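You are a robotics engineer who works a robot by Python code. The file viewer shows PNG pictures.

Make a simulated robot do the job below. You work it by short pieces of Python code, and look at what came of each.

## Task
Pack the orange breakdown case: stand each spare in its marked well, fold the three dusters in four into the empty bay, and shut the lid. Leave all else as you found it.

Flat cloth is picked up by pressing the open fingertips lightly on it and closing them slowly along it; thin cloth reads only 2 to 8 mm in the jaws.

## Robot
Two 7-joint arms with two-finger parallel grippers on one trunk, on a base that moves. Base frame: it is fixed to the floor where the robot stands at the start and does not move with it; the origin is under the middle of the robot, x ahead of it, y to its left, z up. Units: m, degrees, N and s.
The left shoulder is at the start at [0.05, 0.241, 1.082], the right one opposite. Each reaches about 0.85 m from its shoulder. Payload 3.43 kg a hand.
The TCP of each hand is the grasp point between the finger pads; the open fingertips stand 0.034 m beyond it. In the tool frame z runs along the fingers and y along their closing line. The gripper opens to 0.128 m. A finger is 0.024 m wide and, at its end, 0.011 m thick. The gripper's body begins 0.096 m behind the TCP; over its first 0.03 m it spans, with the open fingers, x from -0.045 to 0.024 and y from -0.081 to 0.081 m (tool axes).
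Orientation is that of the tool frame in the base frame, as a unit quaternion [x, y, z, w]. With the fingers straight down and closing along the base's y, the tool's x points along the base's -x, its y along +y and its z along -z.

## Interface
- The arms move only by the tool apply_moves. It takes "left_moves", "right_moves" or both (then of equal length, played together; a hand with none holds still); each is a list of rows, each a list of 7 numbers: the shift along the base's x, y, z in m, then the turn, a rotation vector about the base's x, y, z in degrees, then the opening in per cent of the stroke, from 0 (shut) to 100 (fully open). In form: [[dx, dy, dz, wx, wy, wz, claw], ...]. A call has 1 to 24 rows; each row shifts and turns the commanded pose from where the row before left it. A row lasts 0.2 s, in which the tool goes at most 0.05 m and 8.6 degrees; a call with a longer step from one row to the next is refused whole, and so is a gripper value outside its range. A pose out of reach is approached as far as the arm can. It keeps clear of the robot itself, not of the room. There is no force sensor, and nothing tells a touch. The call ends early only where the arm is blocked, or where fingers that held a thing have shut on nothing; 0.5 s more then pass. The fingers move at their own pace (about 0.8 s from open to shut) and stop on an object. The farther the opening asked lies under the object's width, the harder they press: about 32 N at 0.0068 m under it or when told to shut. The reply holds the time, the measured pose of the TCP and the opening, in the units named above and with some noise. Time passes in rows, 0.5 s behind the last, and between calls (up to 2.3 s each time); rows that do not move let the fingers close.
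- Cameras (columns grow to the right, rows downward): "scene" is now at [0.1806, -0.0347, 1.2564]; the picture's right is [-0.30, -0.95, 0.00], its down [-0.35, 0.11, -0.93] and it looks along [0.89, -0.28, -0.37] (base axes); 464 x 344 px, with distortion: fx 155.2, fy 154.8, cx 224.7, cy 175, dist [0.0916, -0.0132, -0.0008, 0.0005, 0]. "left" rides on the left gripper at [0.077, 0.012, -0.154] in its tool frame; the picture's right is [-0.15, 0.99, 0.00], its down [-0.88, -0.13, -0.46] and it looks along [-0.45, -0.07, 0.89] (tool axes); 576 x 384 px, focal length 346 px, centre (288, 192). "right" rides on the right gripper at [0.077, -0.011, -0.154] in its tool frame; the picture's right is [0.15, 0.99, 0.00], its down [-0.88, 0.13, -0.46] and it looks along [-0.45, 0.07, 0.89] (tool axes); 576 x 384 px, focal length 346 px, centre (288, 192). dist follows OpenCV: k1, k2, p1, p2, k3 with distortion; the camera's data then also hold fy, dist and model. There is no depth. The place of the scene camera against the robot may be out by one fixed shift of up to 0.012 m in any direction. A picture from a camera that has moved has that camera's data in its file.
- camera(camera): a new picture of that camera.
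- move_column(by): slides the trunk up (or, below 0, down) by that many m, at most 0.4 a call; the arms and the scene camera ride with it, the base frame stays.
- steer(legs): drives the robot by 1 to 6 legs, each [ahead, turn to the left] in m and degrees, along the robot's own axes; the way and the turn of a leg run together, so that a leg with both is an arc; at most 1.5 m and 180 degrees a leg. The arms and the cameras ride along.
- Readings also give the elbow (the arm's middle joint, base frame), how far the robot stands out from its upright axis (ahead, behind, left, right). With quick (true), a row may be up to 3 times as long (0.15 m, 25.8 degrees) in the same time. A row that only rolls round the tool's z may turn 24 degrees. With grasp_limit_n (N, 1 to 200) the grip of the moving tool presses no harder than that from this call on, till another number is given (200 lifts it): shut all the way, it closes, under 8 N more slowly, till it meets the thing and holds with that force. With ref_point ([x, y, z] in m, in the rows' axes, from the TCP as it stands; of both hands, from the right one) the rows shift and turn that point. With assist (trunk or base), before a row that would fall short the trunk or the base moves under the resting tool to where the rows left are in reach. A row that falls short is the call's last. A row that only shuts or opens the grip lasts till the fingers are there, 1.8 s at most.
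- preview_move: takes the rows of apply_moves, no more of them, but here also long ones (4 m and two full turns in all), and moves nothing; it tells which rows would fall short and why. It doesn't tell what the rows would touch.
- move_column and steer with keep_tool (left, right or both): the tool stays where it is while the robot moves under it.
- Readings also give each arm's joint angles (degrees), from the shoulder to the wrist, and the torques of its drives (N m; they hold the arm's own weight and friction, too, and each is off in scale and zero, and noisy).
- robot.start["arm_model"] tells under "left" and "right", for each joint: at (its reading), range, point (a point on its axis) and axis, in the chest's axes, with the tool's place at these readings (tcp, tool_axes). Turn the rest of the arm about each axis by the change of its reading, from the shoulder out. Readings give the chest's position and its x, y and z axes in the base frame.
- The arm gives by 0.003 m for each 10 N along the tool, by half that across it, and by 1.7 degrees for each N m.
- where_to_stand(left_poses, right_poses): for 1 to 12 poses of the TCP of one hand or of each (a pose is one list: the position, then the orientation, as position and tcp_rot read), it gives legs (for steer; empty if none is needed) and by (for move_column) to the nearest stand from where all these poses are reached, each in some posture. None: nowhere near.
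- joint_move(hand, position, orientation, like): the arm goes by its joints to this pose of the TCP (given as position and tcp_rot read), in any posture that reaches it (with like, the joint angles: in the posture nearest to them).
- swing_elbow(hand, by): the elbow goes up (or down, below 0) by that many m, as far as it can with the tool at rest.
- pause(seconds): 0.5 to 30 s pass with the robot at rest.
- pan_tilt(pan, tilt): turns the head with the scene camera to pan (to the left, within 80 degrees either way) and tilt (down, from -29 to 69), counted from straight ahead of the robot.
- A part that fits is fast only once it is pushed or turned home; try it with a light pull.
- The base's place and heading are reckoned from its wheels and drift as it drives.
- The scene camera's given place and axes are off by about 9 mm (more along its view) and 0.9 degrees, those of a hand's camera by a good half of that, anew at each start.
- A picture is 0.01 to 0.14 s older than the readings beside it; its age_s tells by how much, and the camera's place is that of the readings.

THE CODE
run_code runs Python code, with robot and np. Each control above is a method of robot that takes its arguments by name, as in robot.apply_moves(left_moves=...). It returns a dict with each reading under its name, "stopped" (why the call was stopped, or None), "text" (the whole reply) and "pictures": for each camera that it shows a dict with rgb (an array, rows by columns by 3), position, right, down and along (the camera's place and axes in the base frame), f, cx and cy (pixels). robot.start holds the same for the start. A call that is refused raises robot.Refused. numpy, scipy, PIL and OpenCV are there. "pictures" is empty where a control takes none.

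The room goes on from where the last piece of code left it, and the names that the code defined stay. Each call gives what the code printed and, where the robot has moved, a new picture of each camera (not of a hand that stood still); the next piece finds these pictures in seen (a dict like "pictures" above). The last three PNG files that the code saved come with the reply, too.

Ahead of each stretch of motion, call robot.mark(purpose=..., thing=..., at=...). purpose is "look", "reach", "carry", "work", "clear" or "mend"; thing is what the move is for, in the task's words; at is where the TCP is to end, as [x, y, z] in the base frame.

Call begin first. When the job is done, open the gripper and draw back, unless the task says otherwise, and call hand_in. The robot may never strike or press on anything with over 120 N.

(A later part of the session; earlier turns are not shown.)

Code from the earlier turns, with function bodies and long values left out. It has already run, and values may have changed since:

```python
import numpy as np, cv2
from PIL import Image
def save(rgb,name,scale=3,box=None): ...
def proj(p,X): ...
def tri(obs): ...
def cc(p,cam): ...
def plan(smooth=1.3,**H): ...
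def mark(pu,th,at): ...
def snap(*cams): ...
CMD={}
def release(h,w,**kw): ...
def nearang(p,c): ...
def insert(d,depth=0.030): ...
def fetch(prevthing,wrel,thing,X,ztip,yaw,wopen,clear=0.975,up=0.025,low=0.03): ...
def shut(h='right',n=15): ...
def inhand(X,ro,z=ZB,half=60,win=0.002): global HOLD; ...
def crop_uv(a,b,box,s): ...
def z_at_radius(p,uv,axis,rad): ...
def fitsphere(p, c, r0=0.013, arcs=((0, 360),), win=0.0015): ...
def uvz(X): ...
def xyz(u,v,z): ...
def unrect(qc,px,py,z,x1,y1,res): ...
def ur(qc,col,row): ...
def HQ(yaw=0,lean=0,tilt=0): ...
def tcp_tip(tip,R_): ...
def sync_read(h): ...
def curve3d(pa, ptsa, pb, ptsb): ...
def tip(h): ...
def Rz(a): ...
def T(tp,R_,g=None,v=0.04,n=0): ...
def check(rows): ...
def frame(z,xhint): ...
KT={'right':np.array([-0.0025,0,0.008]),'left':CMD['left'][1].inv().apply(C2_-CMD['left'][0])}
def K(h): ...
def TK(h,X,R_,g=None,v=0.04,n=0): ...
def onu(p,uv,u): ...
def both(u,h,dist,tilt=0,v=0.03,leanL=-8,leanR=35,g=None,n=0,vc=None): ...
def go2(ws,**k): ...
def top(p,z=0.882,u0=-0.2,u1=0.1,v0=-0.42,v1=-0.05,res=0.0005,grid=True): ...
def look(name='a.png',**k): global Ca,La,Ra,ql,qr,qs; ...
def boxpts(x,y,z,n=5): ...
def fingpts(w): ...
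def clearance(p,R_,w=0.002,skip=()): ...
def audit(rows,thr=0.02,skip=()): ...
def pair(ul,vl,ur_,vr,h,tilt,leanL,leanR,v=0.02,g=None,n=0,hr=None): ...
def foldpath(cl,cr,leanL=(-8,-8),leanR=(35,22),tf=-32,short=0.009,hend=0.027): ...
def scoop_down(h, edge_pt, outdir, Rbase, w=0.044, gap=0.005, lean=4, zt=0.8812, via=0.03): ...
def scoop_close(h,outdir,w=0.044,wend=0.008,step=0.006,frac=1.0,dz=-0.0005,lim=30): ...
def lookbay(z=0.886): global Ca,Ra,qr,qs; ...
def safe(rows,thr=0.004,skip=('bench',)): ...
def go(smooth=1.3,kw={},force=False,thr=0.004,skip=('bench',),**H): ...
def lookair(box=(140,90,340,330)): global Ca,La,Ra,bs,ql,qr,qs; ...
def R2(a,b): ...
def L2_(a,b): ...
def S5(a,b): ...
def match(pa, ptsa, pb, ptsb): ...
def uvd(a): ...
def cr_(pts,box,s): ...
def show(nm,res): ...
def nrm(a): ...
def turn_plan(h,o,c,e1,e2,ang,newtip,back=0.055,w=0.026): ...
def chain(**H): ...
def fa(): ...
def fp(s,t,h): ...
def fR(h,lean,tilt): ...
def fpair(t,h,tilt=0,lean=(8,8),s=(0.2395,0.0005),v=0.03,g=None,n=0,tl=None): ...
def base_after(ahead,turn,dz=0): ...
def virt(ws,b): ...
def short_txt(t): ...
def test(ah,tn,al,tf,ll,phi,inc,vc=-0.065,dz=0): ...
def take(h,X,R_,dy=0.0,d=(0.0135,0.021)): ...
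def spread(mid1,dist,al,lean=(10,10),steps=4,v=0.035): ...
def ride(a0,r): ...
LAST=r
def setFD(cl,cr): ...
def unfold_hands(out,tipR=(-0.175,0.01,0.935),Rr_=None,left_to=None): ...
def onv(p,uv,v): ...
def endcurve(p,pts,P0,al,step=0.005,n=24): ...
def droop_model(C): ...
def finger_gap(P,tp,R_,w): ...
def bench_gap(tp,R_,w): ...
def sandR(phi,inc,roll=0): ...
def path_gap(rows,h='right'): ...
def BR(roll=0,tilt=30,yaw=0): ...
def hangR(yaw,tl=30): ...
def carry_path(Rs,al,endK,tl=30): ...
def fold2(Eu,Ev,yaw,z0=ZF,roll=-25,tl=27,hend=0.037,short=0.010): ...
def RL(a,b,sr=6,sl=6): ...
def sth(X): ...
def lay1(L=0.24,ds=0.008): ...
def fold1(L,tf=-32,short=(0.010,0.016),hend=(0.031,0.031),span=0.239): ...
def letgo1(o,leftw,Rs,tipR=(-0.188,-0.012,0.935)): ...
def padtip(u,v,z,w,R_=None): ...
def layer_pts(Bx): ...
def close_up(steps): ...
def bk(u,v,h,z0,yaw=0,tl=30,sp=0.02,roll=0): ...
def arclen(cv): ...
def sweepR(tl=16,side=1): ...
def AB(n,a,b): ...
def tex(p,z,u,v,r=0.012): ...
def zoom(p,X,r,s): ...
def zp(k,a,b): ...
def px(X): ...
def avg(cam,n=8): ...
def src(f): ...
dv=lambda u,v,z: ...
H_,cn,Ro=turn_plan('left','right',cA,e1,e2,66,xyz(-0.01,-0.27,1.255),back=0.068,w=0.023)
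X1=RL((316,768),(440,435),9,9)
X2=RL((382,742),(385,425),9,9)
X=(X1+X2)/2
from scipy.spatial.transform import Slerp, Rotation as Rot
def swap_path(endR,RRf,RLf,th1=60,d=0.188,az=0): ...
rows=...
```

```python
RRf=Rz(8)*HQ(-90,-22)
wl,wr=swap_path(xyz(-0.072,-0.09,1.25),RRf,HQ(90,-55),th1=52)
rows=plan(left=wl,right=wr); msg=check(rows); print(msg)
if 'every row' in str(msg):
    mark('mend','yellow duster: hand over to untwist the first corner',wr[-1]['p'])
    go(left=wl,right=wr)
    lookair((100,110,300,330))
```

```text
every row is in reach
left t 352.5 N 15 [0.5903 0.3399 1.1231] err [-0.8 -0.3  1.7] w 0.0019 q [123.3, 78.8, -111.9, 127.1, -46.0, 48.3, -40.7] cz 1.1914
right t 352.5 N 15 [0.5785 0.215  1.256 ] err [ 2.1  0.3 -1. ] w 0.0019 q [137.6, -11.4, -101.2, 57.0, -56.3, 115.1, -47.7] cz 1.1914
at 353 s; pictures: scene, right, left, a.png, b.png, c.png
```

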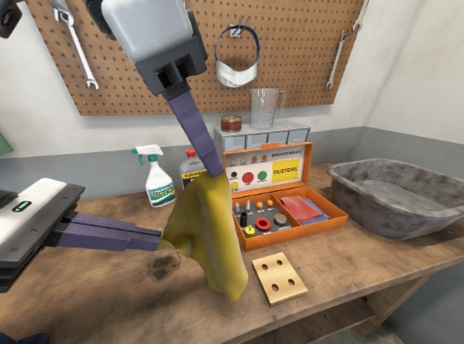

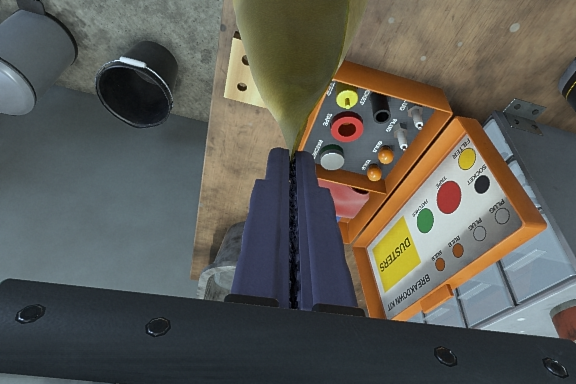

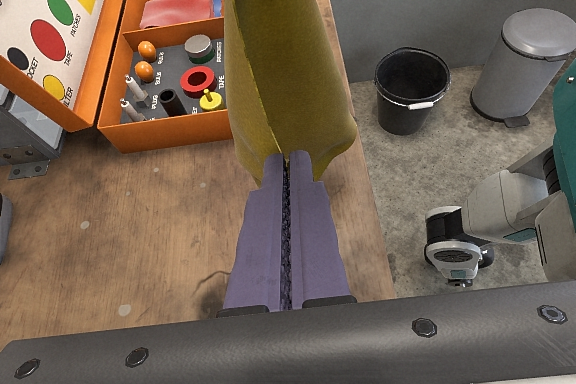

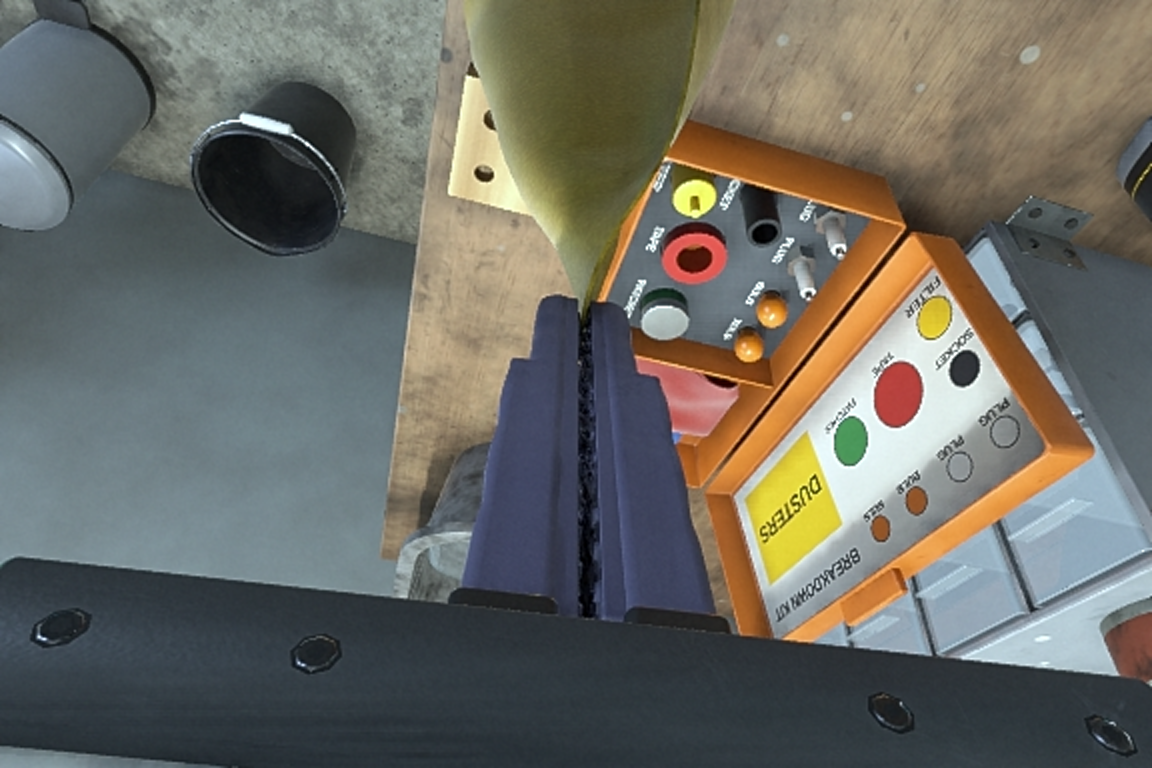

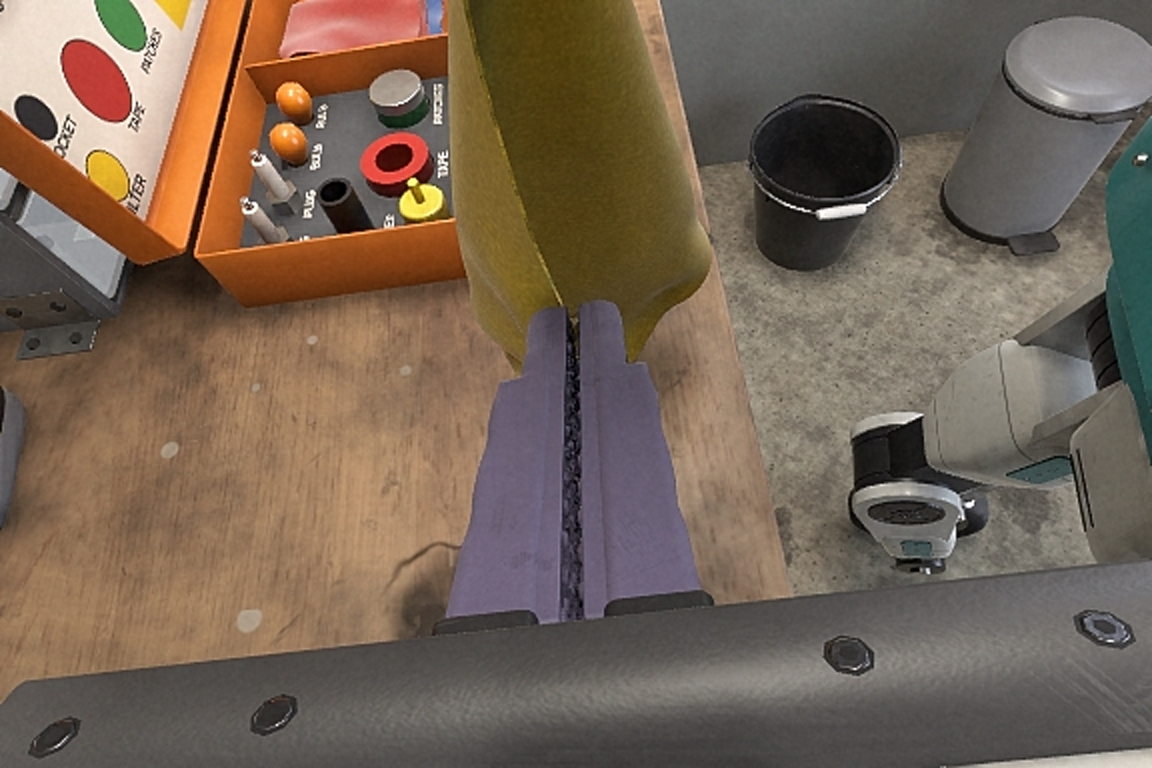

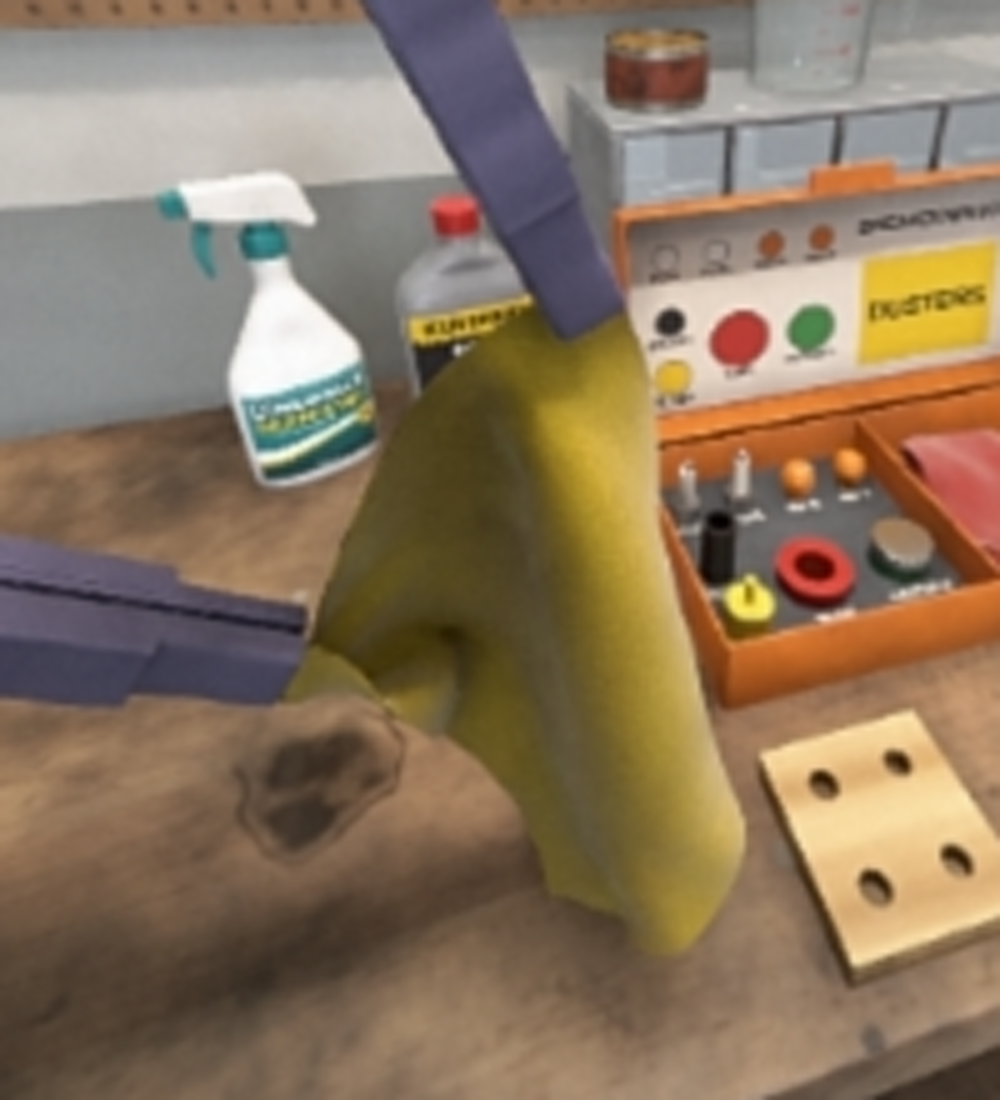

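```python
mark('mend','yellow duster: let go of the twisted corner',CMD['left'][0])
release('left',0.026)
```

```text
at 353 s; pictures: scene, left
```

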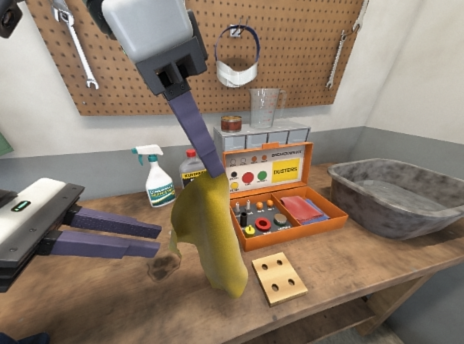

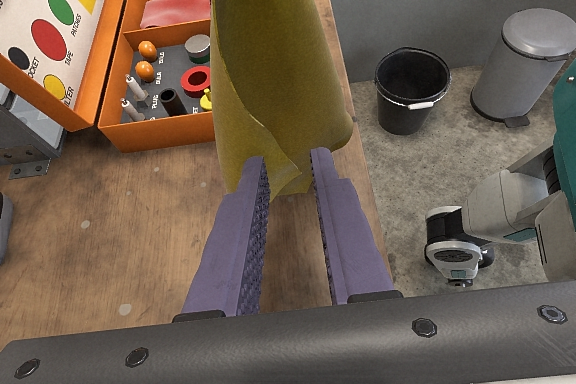

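```python
lookair((120,130,300,340))
```

```text
at 354 s; pictures: a.png, b.png, c.png
```

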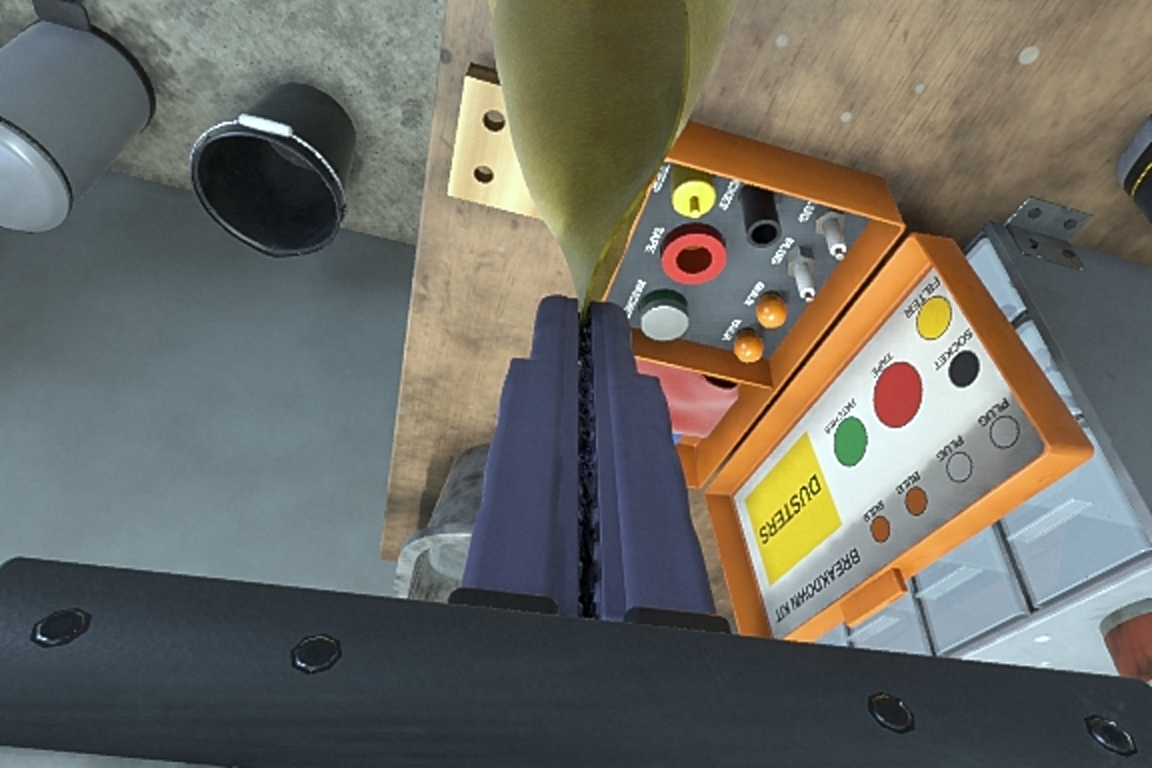

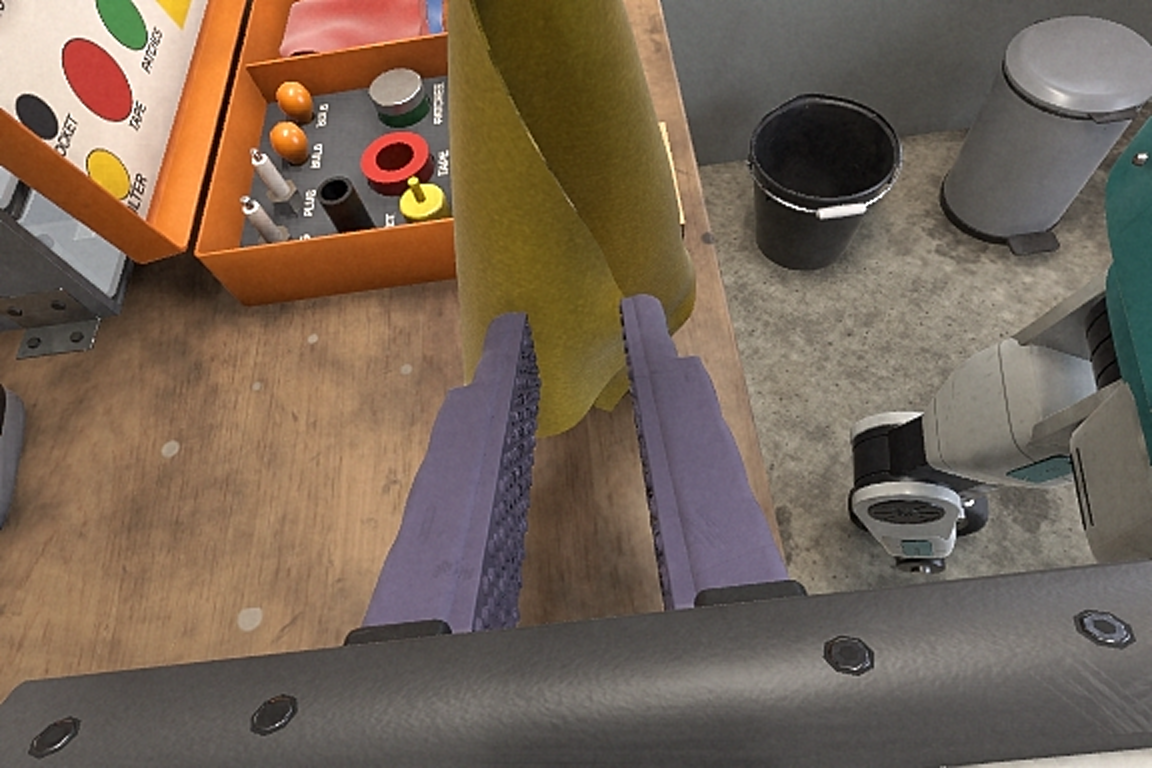

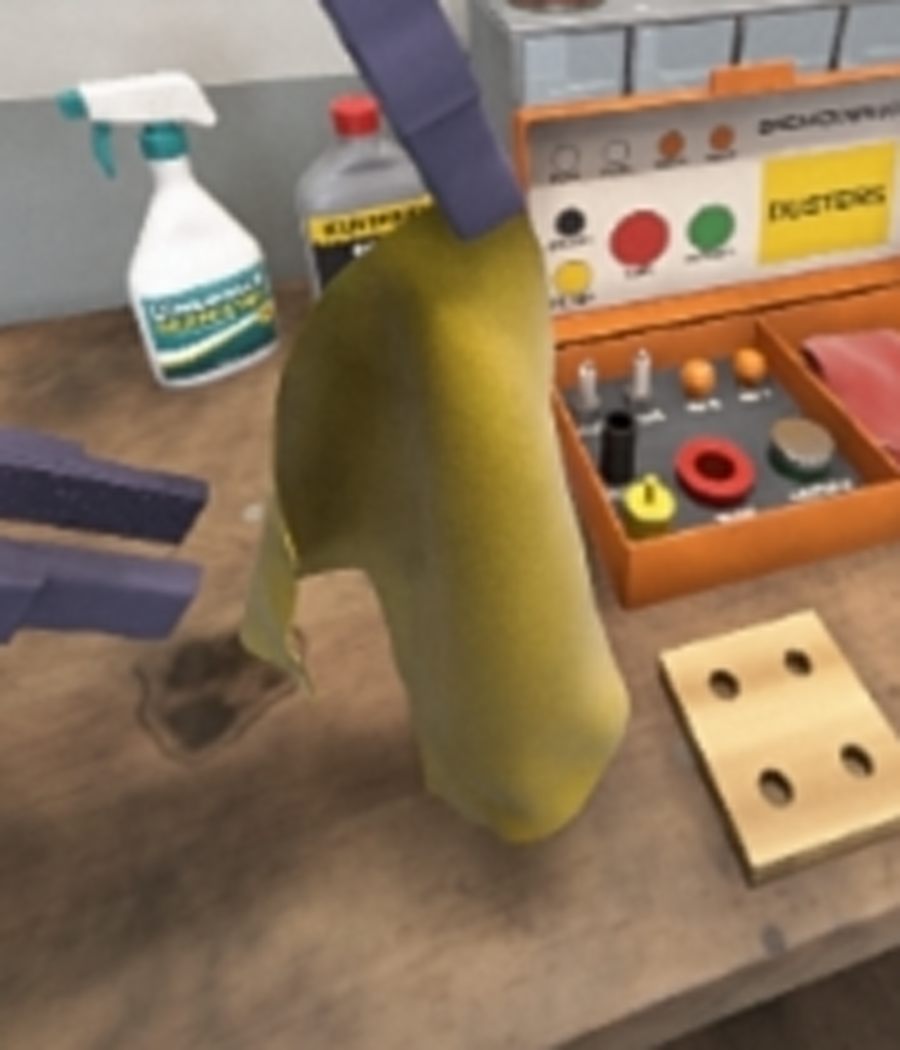

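```python
lookair((120,130,300,340))
A_,pL=avg('left',4); B_,pS=avg('scene',4)
bL=(220,50,360,230); bs=(150,190,220,290)
save(A_,'a.png',6,bL); save(B_,'b.png',11,bs)
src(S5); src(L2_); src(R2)
```

```text
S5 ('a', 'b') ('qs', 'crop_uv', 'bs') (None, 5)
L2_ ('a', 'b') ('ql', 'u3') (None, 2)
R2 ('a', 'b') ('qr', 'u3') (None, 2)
at 357 s; pictures: c.png, a.png, b.png
```

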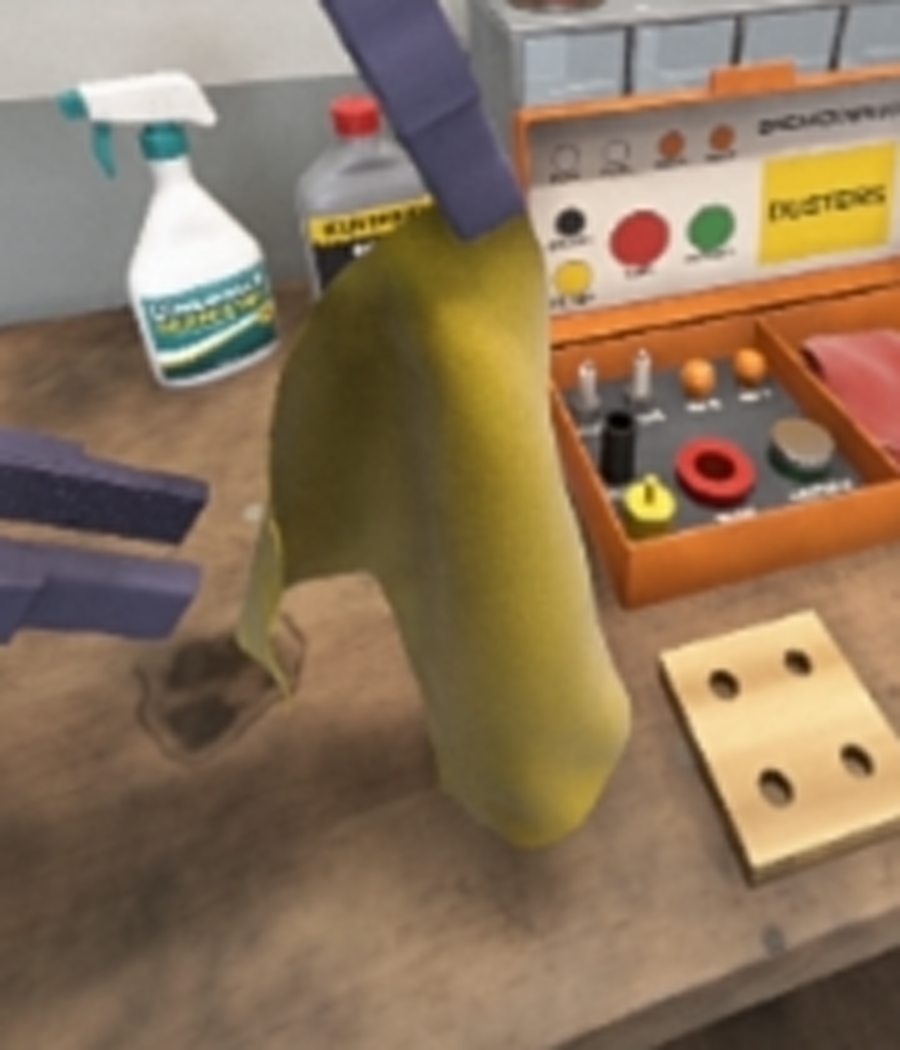

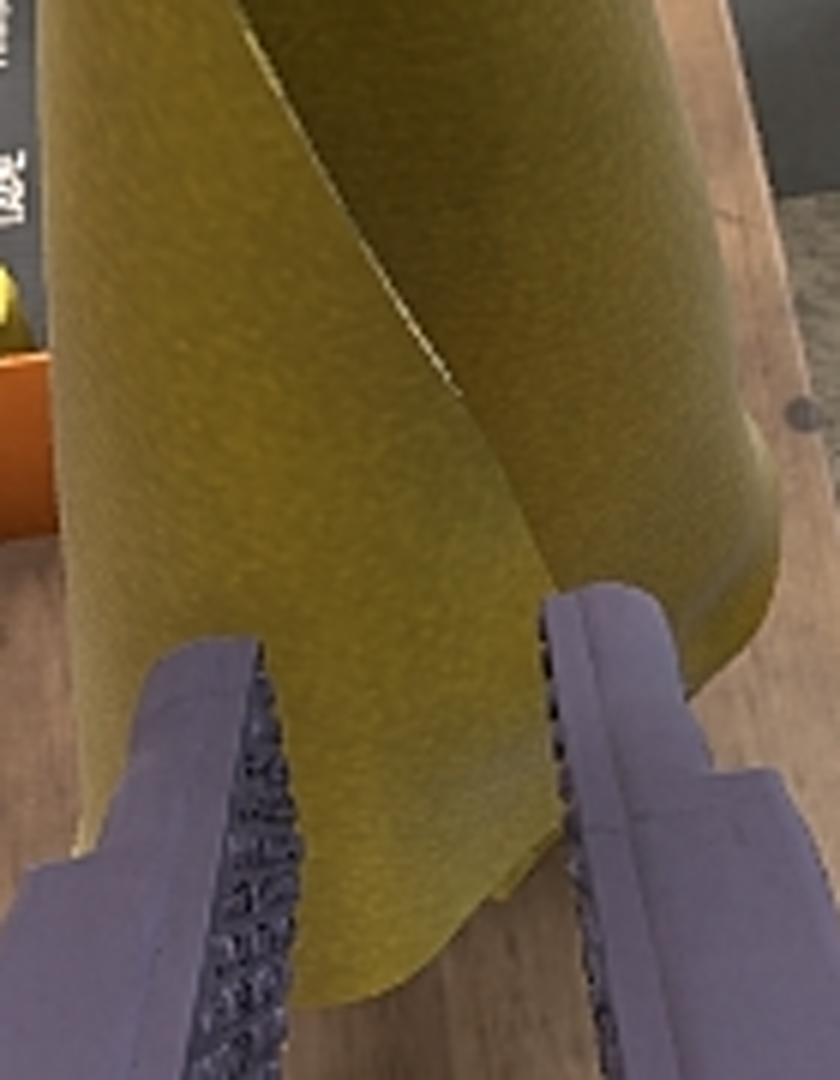

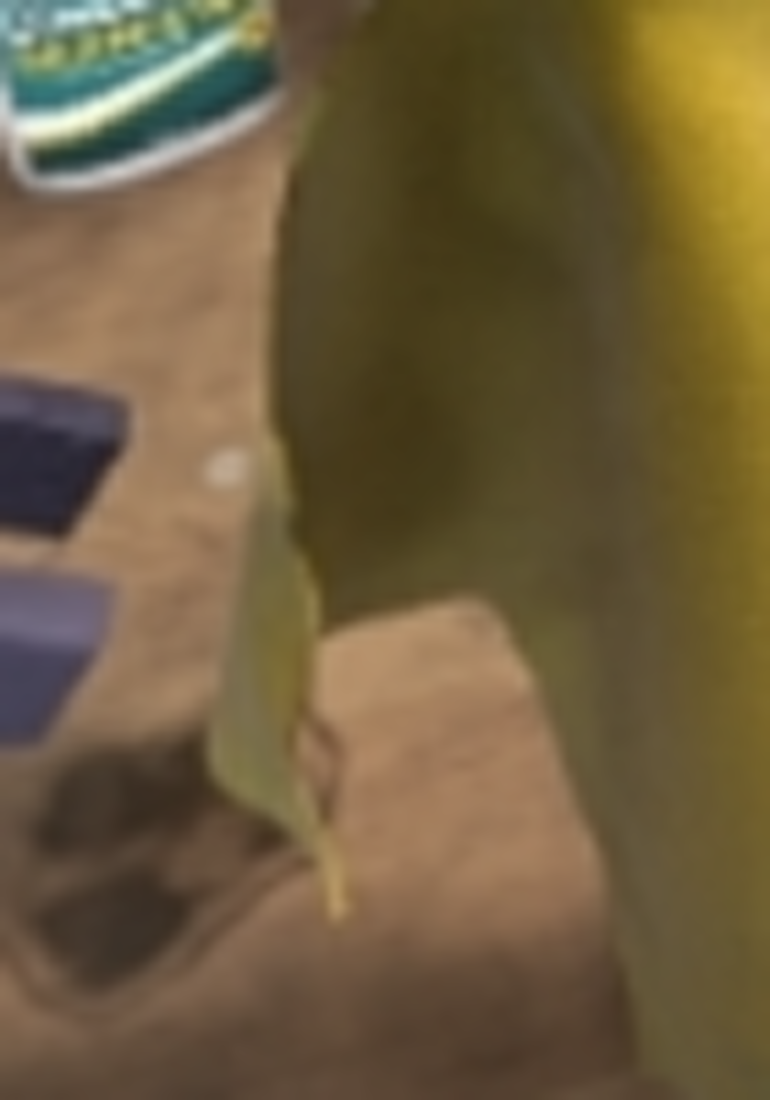

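```python
bL=(220,50,360,230); bs=(150,190,220,290)
ql=cc(pL,'left'); qs=cc(pS,'scene')
Xg,res=tri([(ql,*crop_uv(625,765,bL,6)),(qs,*crop_uv(338,920,bs,11))]); print(np.round(uvz(Xg),4),res, np.linalg.norm(Xg-K('right')))
pa=cr_([(625,765),(555,835),(490,895),(420,965),(350,1003)],bL,6)
pb=cr_([(338,920),(320,860),(280,825),(215,780),(212,740)],bs,11)
C2=curve3d(ql,pa,qs,pb); print(np.round([list(uvz(c[0]))+[c[1]] for c in C2],4))
pa=cr_([(625,765),(555,595),(500,470),(460,395),(330,180),(240,20)],bL,6)
pb=cr_([(338,920),(325,850),(300,770),(312,680),(316,600),(295,520),(270,430),(270,300)],bs,11)
C1=curve3d(ql,pa,qs,pb); print(np.round([list(uvz(c[0]))+[c[1]] for c in C1],4))
print(np.round(uvz(qs['position']),3),np.round(uvz(tip('right')),3),np.round(uvz(tip('left')),3))
```

```text
[-0.0979 -0.1743  1.0351] [0.003335233340042639, 0.003335233340042778] 0.2322608601126556
[[-0.0947 -0.1828  1.0545  0.    ]
 [-0.0849 -0.193   1.0576  0.    ]
 [-0.0759 -0.195   1.0478  0.    ]
 [-0.0655 -0.1974  1.0354  0.    ]
 [-0.0557 -0.1988  1.0281  0.0007]]
[[-0.0952 -0.177   1.0446  0.    ]
 [-0.0884 -0.1743  1.0806  0.    ]
 [-0.0838 -0.1723  1.1021  0.    ]
 [-0.0807 -0.1733  1.116   0.    ]
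 [-0.072  -0.1715  1.1448  0.0001]
 [-0.0706 -0.1679  1.154   0.0064]]
[-0.288 -0.141  1.344] [-0.073 -0.095  1.225] [-0.072 -0.206  1.102]
at 357 s; pictures: none, as the robot has not moved
```

```python
G0=xyz(-0.096,-0.179,1.043)
e2=nrm(dv(0.83,-0.42,-0.36)); e1=nrm(dv(0.25,0.05,0.96))
t0=tip('right'); R0=CMD['right'][1]
def present(ang,lean,pos,back=0.075,mis=10):
    Rr=Rz(8+ang)*HQ(-90,lean)
    Gn=xyz(*pos)+Rz(ang).apply(G0-t0)
    E2=Rz(ang-mis).apply(e2); E1=Rz(ang).apply(e1)
    Ro=frame(E2,E1)
    tg=Gn+Ro.apply([0.0135,0,0.021-back])
    sr=Slerp([0,1],Rot.concatenate([R0,Rr])); sl=Slerp([0,1],Rot.concatenate([CMD['left'][1],Ro]))
    wr=[T(t0+(xyz(*pos)-t0)*0.65,sr(0.65),v=.03,n=9),T(xyz(*pos),Rr,v=.03,n=6)]
    wl=[T(xyz(-0.068,-0.213,1.095),sl(0.65),v=.03),T(tg,Ro,v=.025)]
    return wl,wr,Gn,Ro
for ang,lean,pos in ((-80,-14,(-0.05,-0.07,1.225)),(-80,-10,(-0.04,-0.07,1.225)),(-80,-6,(-0.04,-0.07,1.225)),(-70,-14,(-0.05,-0.06,1.222)),(-90,-8,(-0.06,-0.07,1.222))):
    wl,wr,Gn,Ro=present(ang,lean,pos)
    rows=plan(left=wl,right=wr)
    print(ang,lean,pos,np.round(uvz(Gn),3),np.round(uvd(Ro.apply([0,0,1])),2),len(rows['left'])); print(check(rows))
```

```text
-80 -14 (-0.05, -0.07, 1.225) [ 0.029 -0.108  1.043] [ 0.42  0.83 -0.36] 17
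right hand would fall short: row 4, 5, 6, 7, 8, 9, 10, 11, 12, 13, 14, 15, 16 (row 4: the arm would meet the robot's body; short by 0.003 m and 6.0 degrees; no clear posture reaches the last pose from here; it does with the base 0.1 m ahead and 0.0 to the left; it does with the tool turned by [12.0, -8.0, -3.0] degrees about the base axes; with assist the robot looks for a place from which the rows are in reach)
-80 -10 (-0.04, -0.07, 1.225) [ 0.039 -0.108  1.043] [ 0.42  0.83 -0.36] 17
right hand would fall short: row 5, 6, 7, 8, 9, 10, 11, 12, 13, 14, 15, 16 (row 5: the arm would meet the robot's body; short by 0.004 m and 6.0 degrees; another posture of the arm reaches the last pose; with assist the robot looks for a place from which the rows are in reach)
-80 -6 (-0.04, -0.07, 1.225) [ 0.039 -0.108  1.043] [ 0.42  0.83 -0.36] 17
every row is in reach
-70 -14 (-0.05, -0.06, 1.222) [ 0.021 -0.111  1.04 ] [ 0.56  0.75 -0.36] 17
right hand would fall short: row 5, 6, 7, 8, 9, 10, 11, 12, 13, 14, 15, 16 (row 5: the arm would meet the robot's body; short by 0.004 m and 5.0 degrees; no clear posture reaches the last pose from here; it does with the base 0.1 m ahead and 0.0 to the left; it does with the tool turned by [14.0, -6.0, -3.0] degrees about the base axes; with assist the robot looks for a place from which the rows are in reach)
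-90 -8 (-0.06, -0.07, 1.222) [ 0.024 -0.093  1.04 ] [ 0.27  0.89 -0.36] 17
every row is in reach
at 357 s; pictures: scene
```

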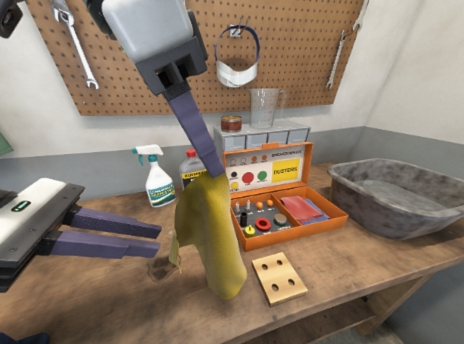

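```python
for ang,pos in ((-72,(-0.06,-0.065,1.215)),(-72,(-0.08,-0.06,1.215)),(-80,(-0.08,-0.065,1.215))):
  for lean in (-18,-15,-12,-9):
    wl,wr,Gn,Ro=present(ang,lean,pos)
    rows=plan(left=wl,right=wr)
    m=str(check(rows))
    print(ang,lean,pos,np.round(uvz(Gn),3),np.round(uvd(Ro.apply([0,0,1])),2),m[:70])
    if 'every' in m: break
```

```text
-72 -18 (-0.06, -0.065, 1.215) [ 0.013 -0.113  1.033] [ 0.53  0.77 -0.36] left hand would fall short: row 12 (row 12: joint 4 at its end (1 is a
-72 -15 (-0.06, -0.065, 1.215) [ 0.013 -0.113  1.033] [ 0.53  0.77 -0.36] left hand would fall short: row 12 (row 12: joint 4 at its end (1 is a
-72 -12 (-0.06, -0.065, 1.215) [ 0.013 -0.113  1.033] [ 0.53  0.77 -0.36] left hand would fall short: row 12 (row 12: joint 4 at its end (1 is a
-72 -9 (-0.06, -0.065, 1.215) [ 0.013 -0.113  1.033] [ 0.53  0.77 -0.36] left hand would fall short: row 12 (row 12: joint 4 at its end (1 is a
-72 -18 (-0.08, -0.06, 1.215) [-0.007 -0.108  1.033] [ 0.53  0.77 -0.36] left hand would fall short: row 11, 12, 13, 14, 16 (row 11: joint 4 at
-72 -15 (-0.08, -0.06, 1.215) [-0.007 -0.108  1.033] [ 0.53  0.77 -0.36] left hand would fall short: row 11, 12, 13, 14, 16 (row 11: joint 4 at
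-72 -12 (-0.08, -0.06, 1.215) [-0.007 -0.108  1.033] [ 0.53  0.77 -0.36] left hand would fall short: row 11, 12, 13, 14, 16 (row 11: joint 4 at
-72 -9 (-0.08, -0.06, 1.215) [-0.007 -0.108  1.033] [ 0.53  0.77 -0.36] left hand would fall short: row 11, 12, 13, 14, 16 (row 11: joint 4 at
-80 -18 (-0.08, -0.065, 1.215) [-0.001 -0.103  1.033] [ 0.42  0.83 -0.36] right hand would fall short: row 4, 5, 6, 7, 8, 9, 10, 11, 12, 13, 14,
-80 -15 (-0.08, -0.065, 1.215) [-0.001 -0.103  1.033] [ 0.42  0.83 -0.36] right hand would fall short: row 6, 7, 8, 9, 10, 11, 12, 13, 14, 15, 1
-80 -12 (-0.08, -0.065, 1.215) [-0.001 -0.103  1.033] [ 0.42  0.83 -0.36] every row is in reach
at 357 s; pictures: scene
```

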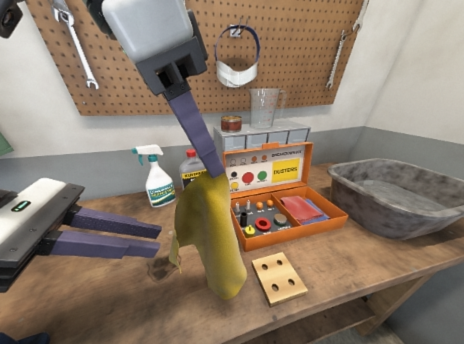

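```python
wl,wr,Gn,Ro=present(-83,-11,(-0.077,-0.065,1.216),back=0.08,mis=9)
rows=plan(left=wl,right=wr); m=str(check(rows)); print(m, np.round(uvz(Gn),3)); audit(rows,thr=0.04)
if 'every row' in m:
    mark('reach','yellow duster free corner',wl[-1]['p'])
    go(left=wl,right=wr)
```

```text
every row is in reach [ 0.004 -0.098  1.034]
left 17 {}
right 17 {}
left t 361.1 N 17 [0.6243 0.2749 1.082 ] err [-0.6 -0.2  2.4] w 0.0258 q [101.0, 73.1, -108.2, 139.4, -138.0, 19.1, 40.3] cz 1.1913
right t 361.1 N 17 [0.5777 0.1744 1.2485] err [ 1.6  0.4 -0.9] w 0.0019 q [139.5, -3.5, -120.1, 54.3, -28.8, 109.1, 21.2] cz 1.1913
at 361 s; pictures: scene, right, left
```

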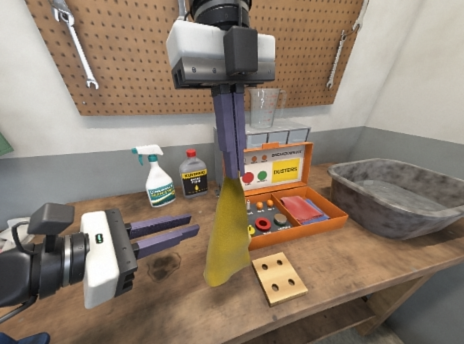

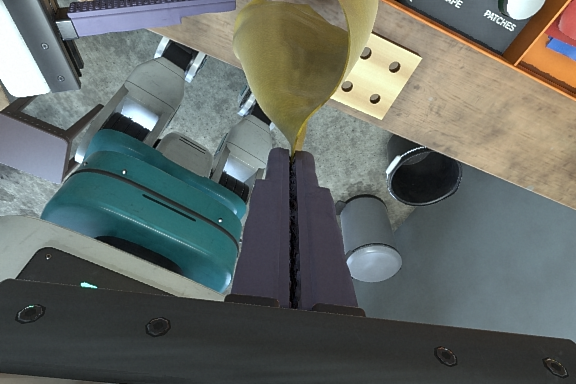

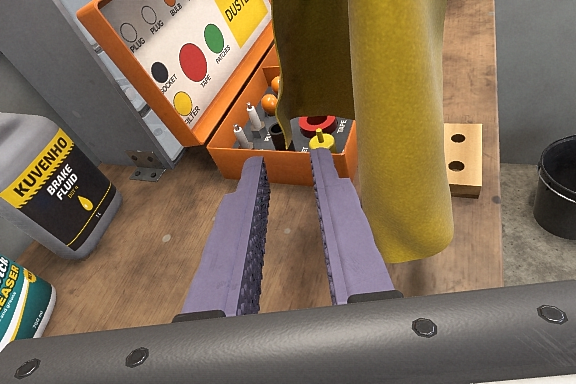

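```python
lookair((130,130,310,340))
```

```text
at 362 s; pictures: a.png, b.png, c.png
```

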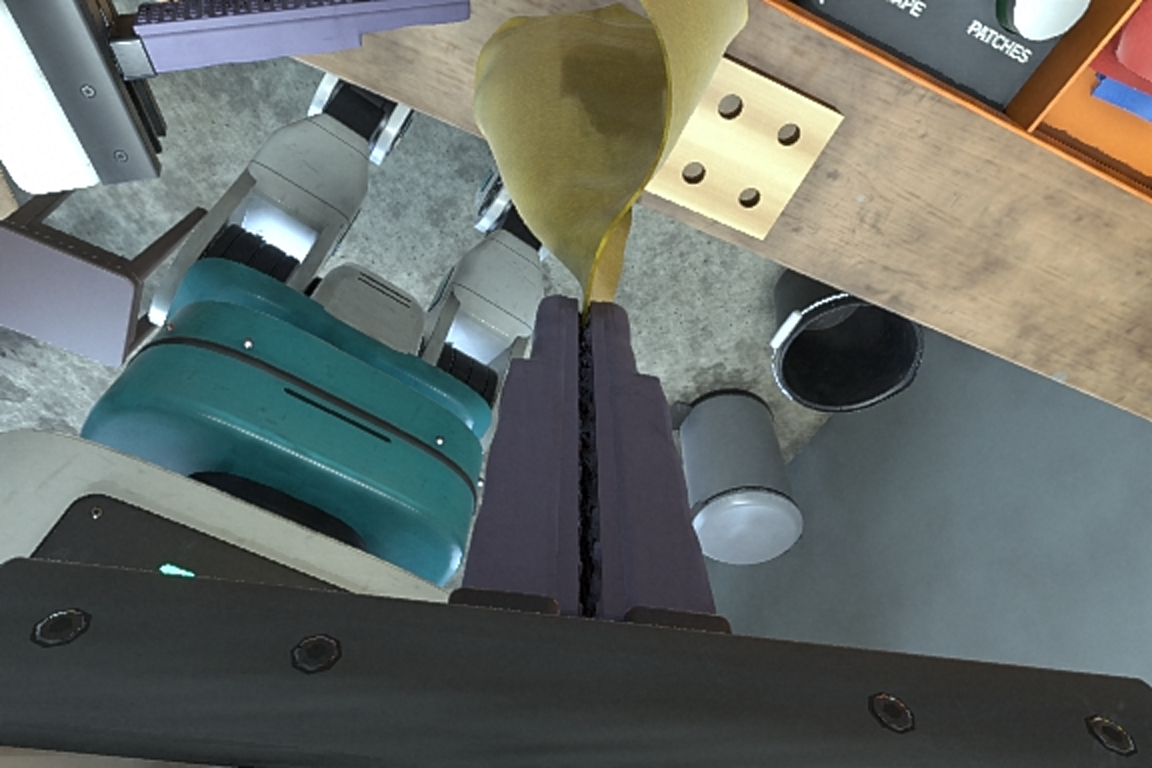

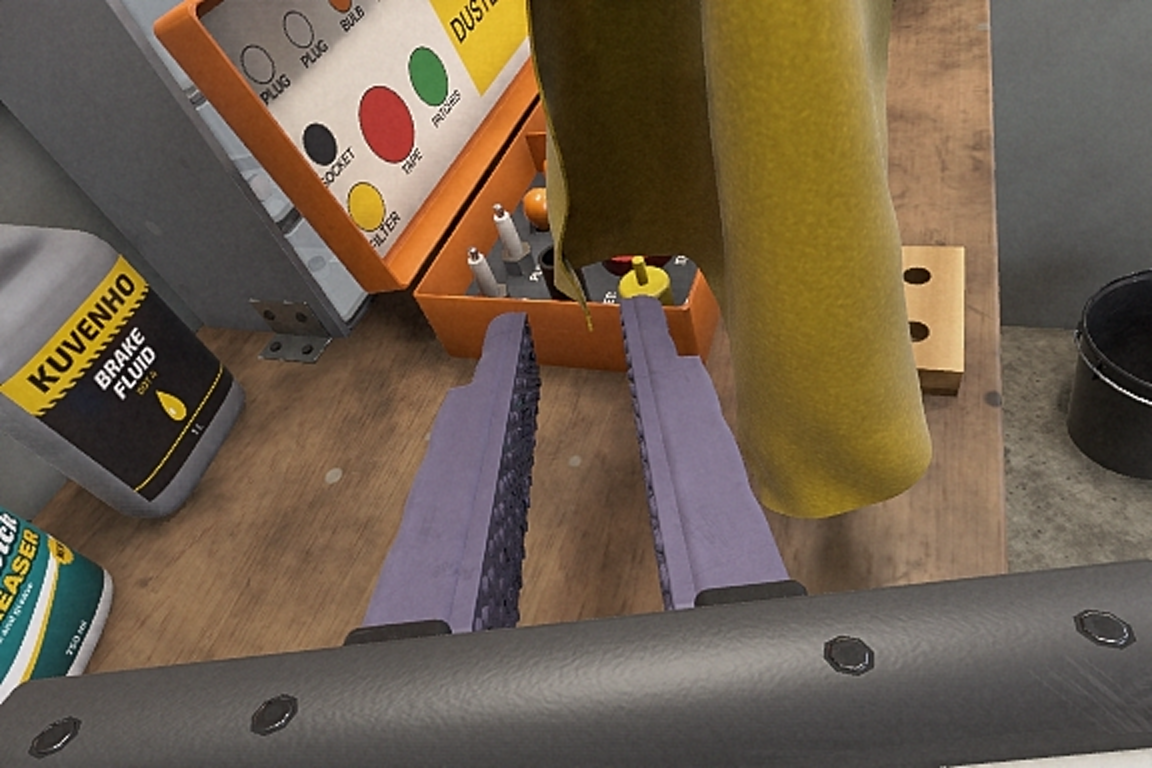

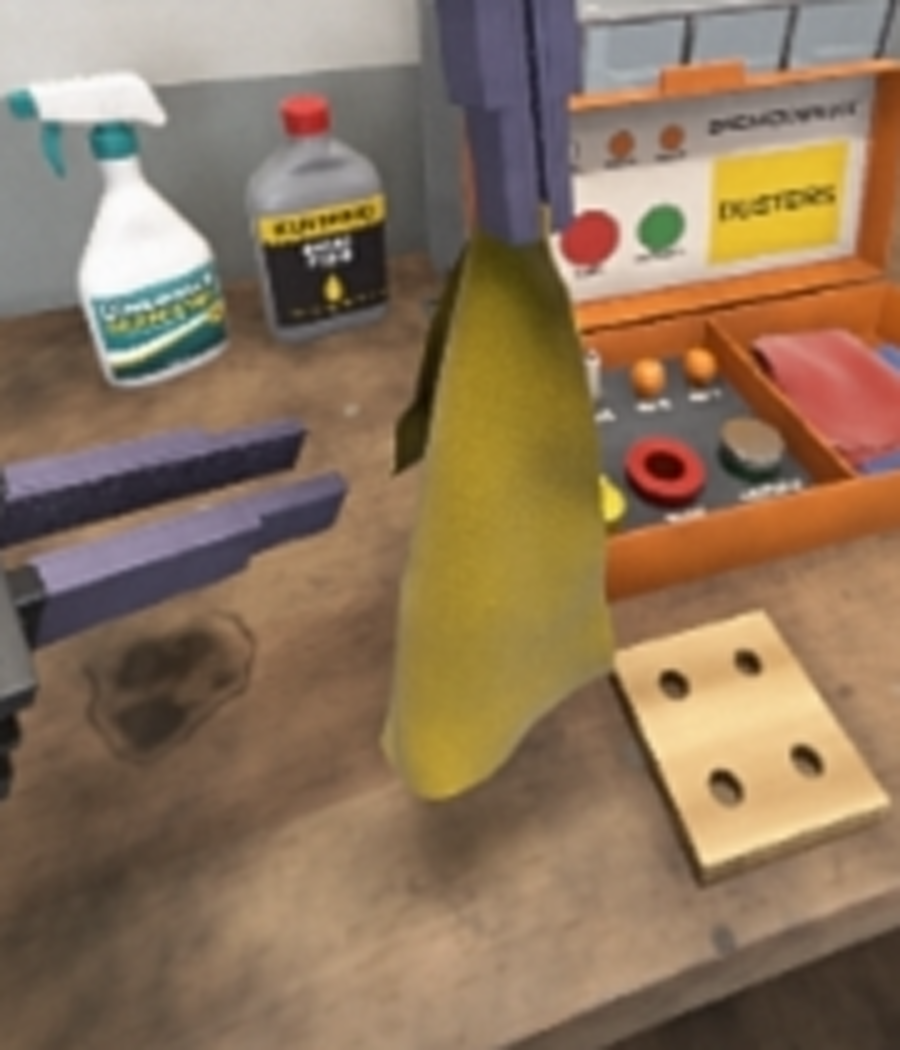

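```python
Ca,La=snap('scene','left'); ql=cc(La,'left'); qs=cc(Ca,'scene')
bL=(240,70,340,190); bs=(170,195,230,245)
save(La['rgb'],'a.png',8,bL)
im=cv2.resize(Ca['rgb'][bs[1]:bs[3],bs[0]:bs[2]],None,fx=16,fy=16,interpolation=cv2.INTER_CUBIC).copy()
pl=np.array(LAST['left_position']); Rl=Rot.from_quat(LAST['left_tcp_rot'])
for s in (-1,1):
    P=[pl+Rl.apply([x,s*y,0.034]) for x,y in ((-.009,.013),(.009,.013),(.009,.022),(-.009,.022))]
    pts=[np.array(proj(qs,p)).ravel()[:2] for p in P]
    cv2.polylines(im,[np.array([[(a[0]+.5-bs[0])*16,(a[1]+.5-bs[1])*16] for a in pts]).astype(np.int32)],True,(255,0,0),1)
Image.fromarray(im).save('b.png')
```

```text
at 364 s; pictures: a.png, b.png
```

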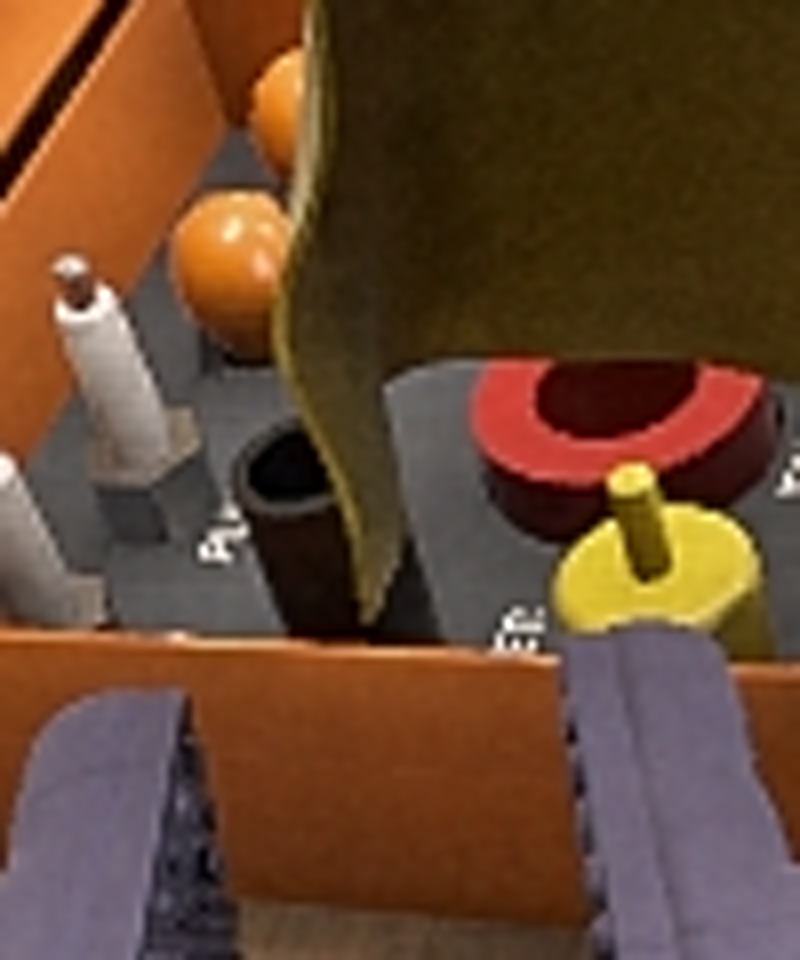

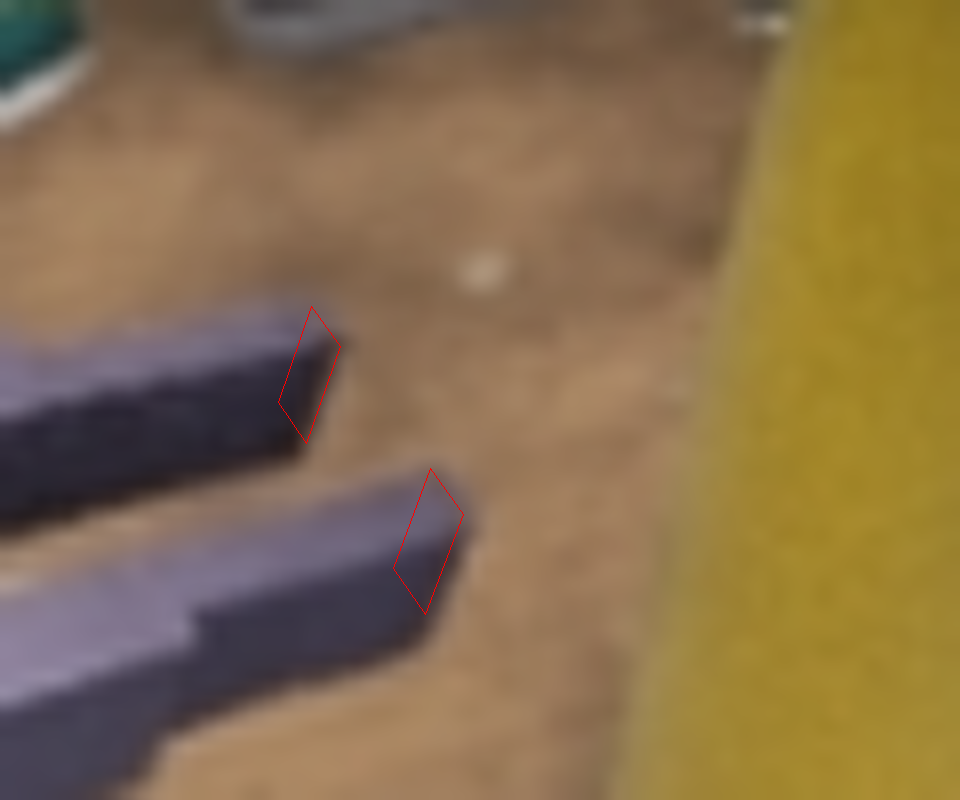

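```python
robot.pause(seconds=3)
S=[]
for i in range(4):
    S.append(snap('scene','left'))
    if i<3: robot.pause(seconds=0.5)
bL=(265,120,315,180); bs=(195,195,235,243)
up=lambda im,b,s: cv2.resize(im[b[1]:b[3],b[0]:b[2]],None,fx=s,fy=s,interpolation=cv2.INTER_CUBIC)
Image.fromarray(np.hstack([up(s[1]['rgb'],bL,6) for s in S])).save('a.png')
Image.fromarray(np.hstack([up(s[0]['rgb'],bs,8) for s in S])).save('b.png')
```

```text
at 368 s; pictures: scene, a.png, b.png
```

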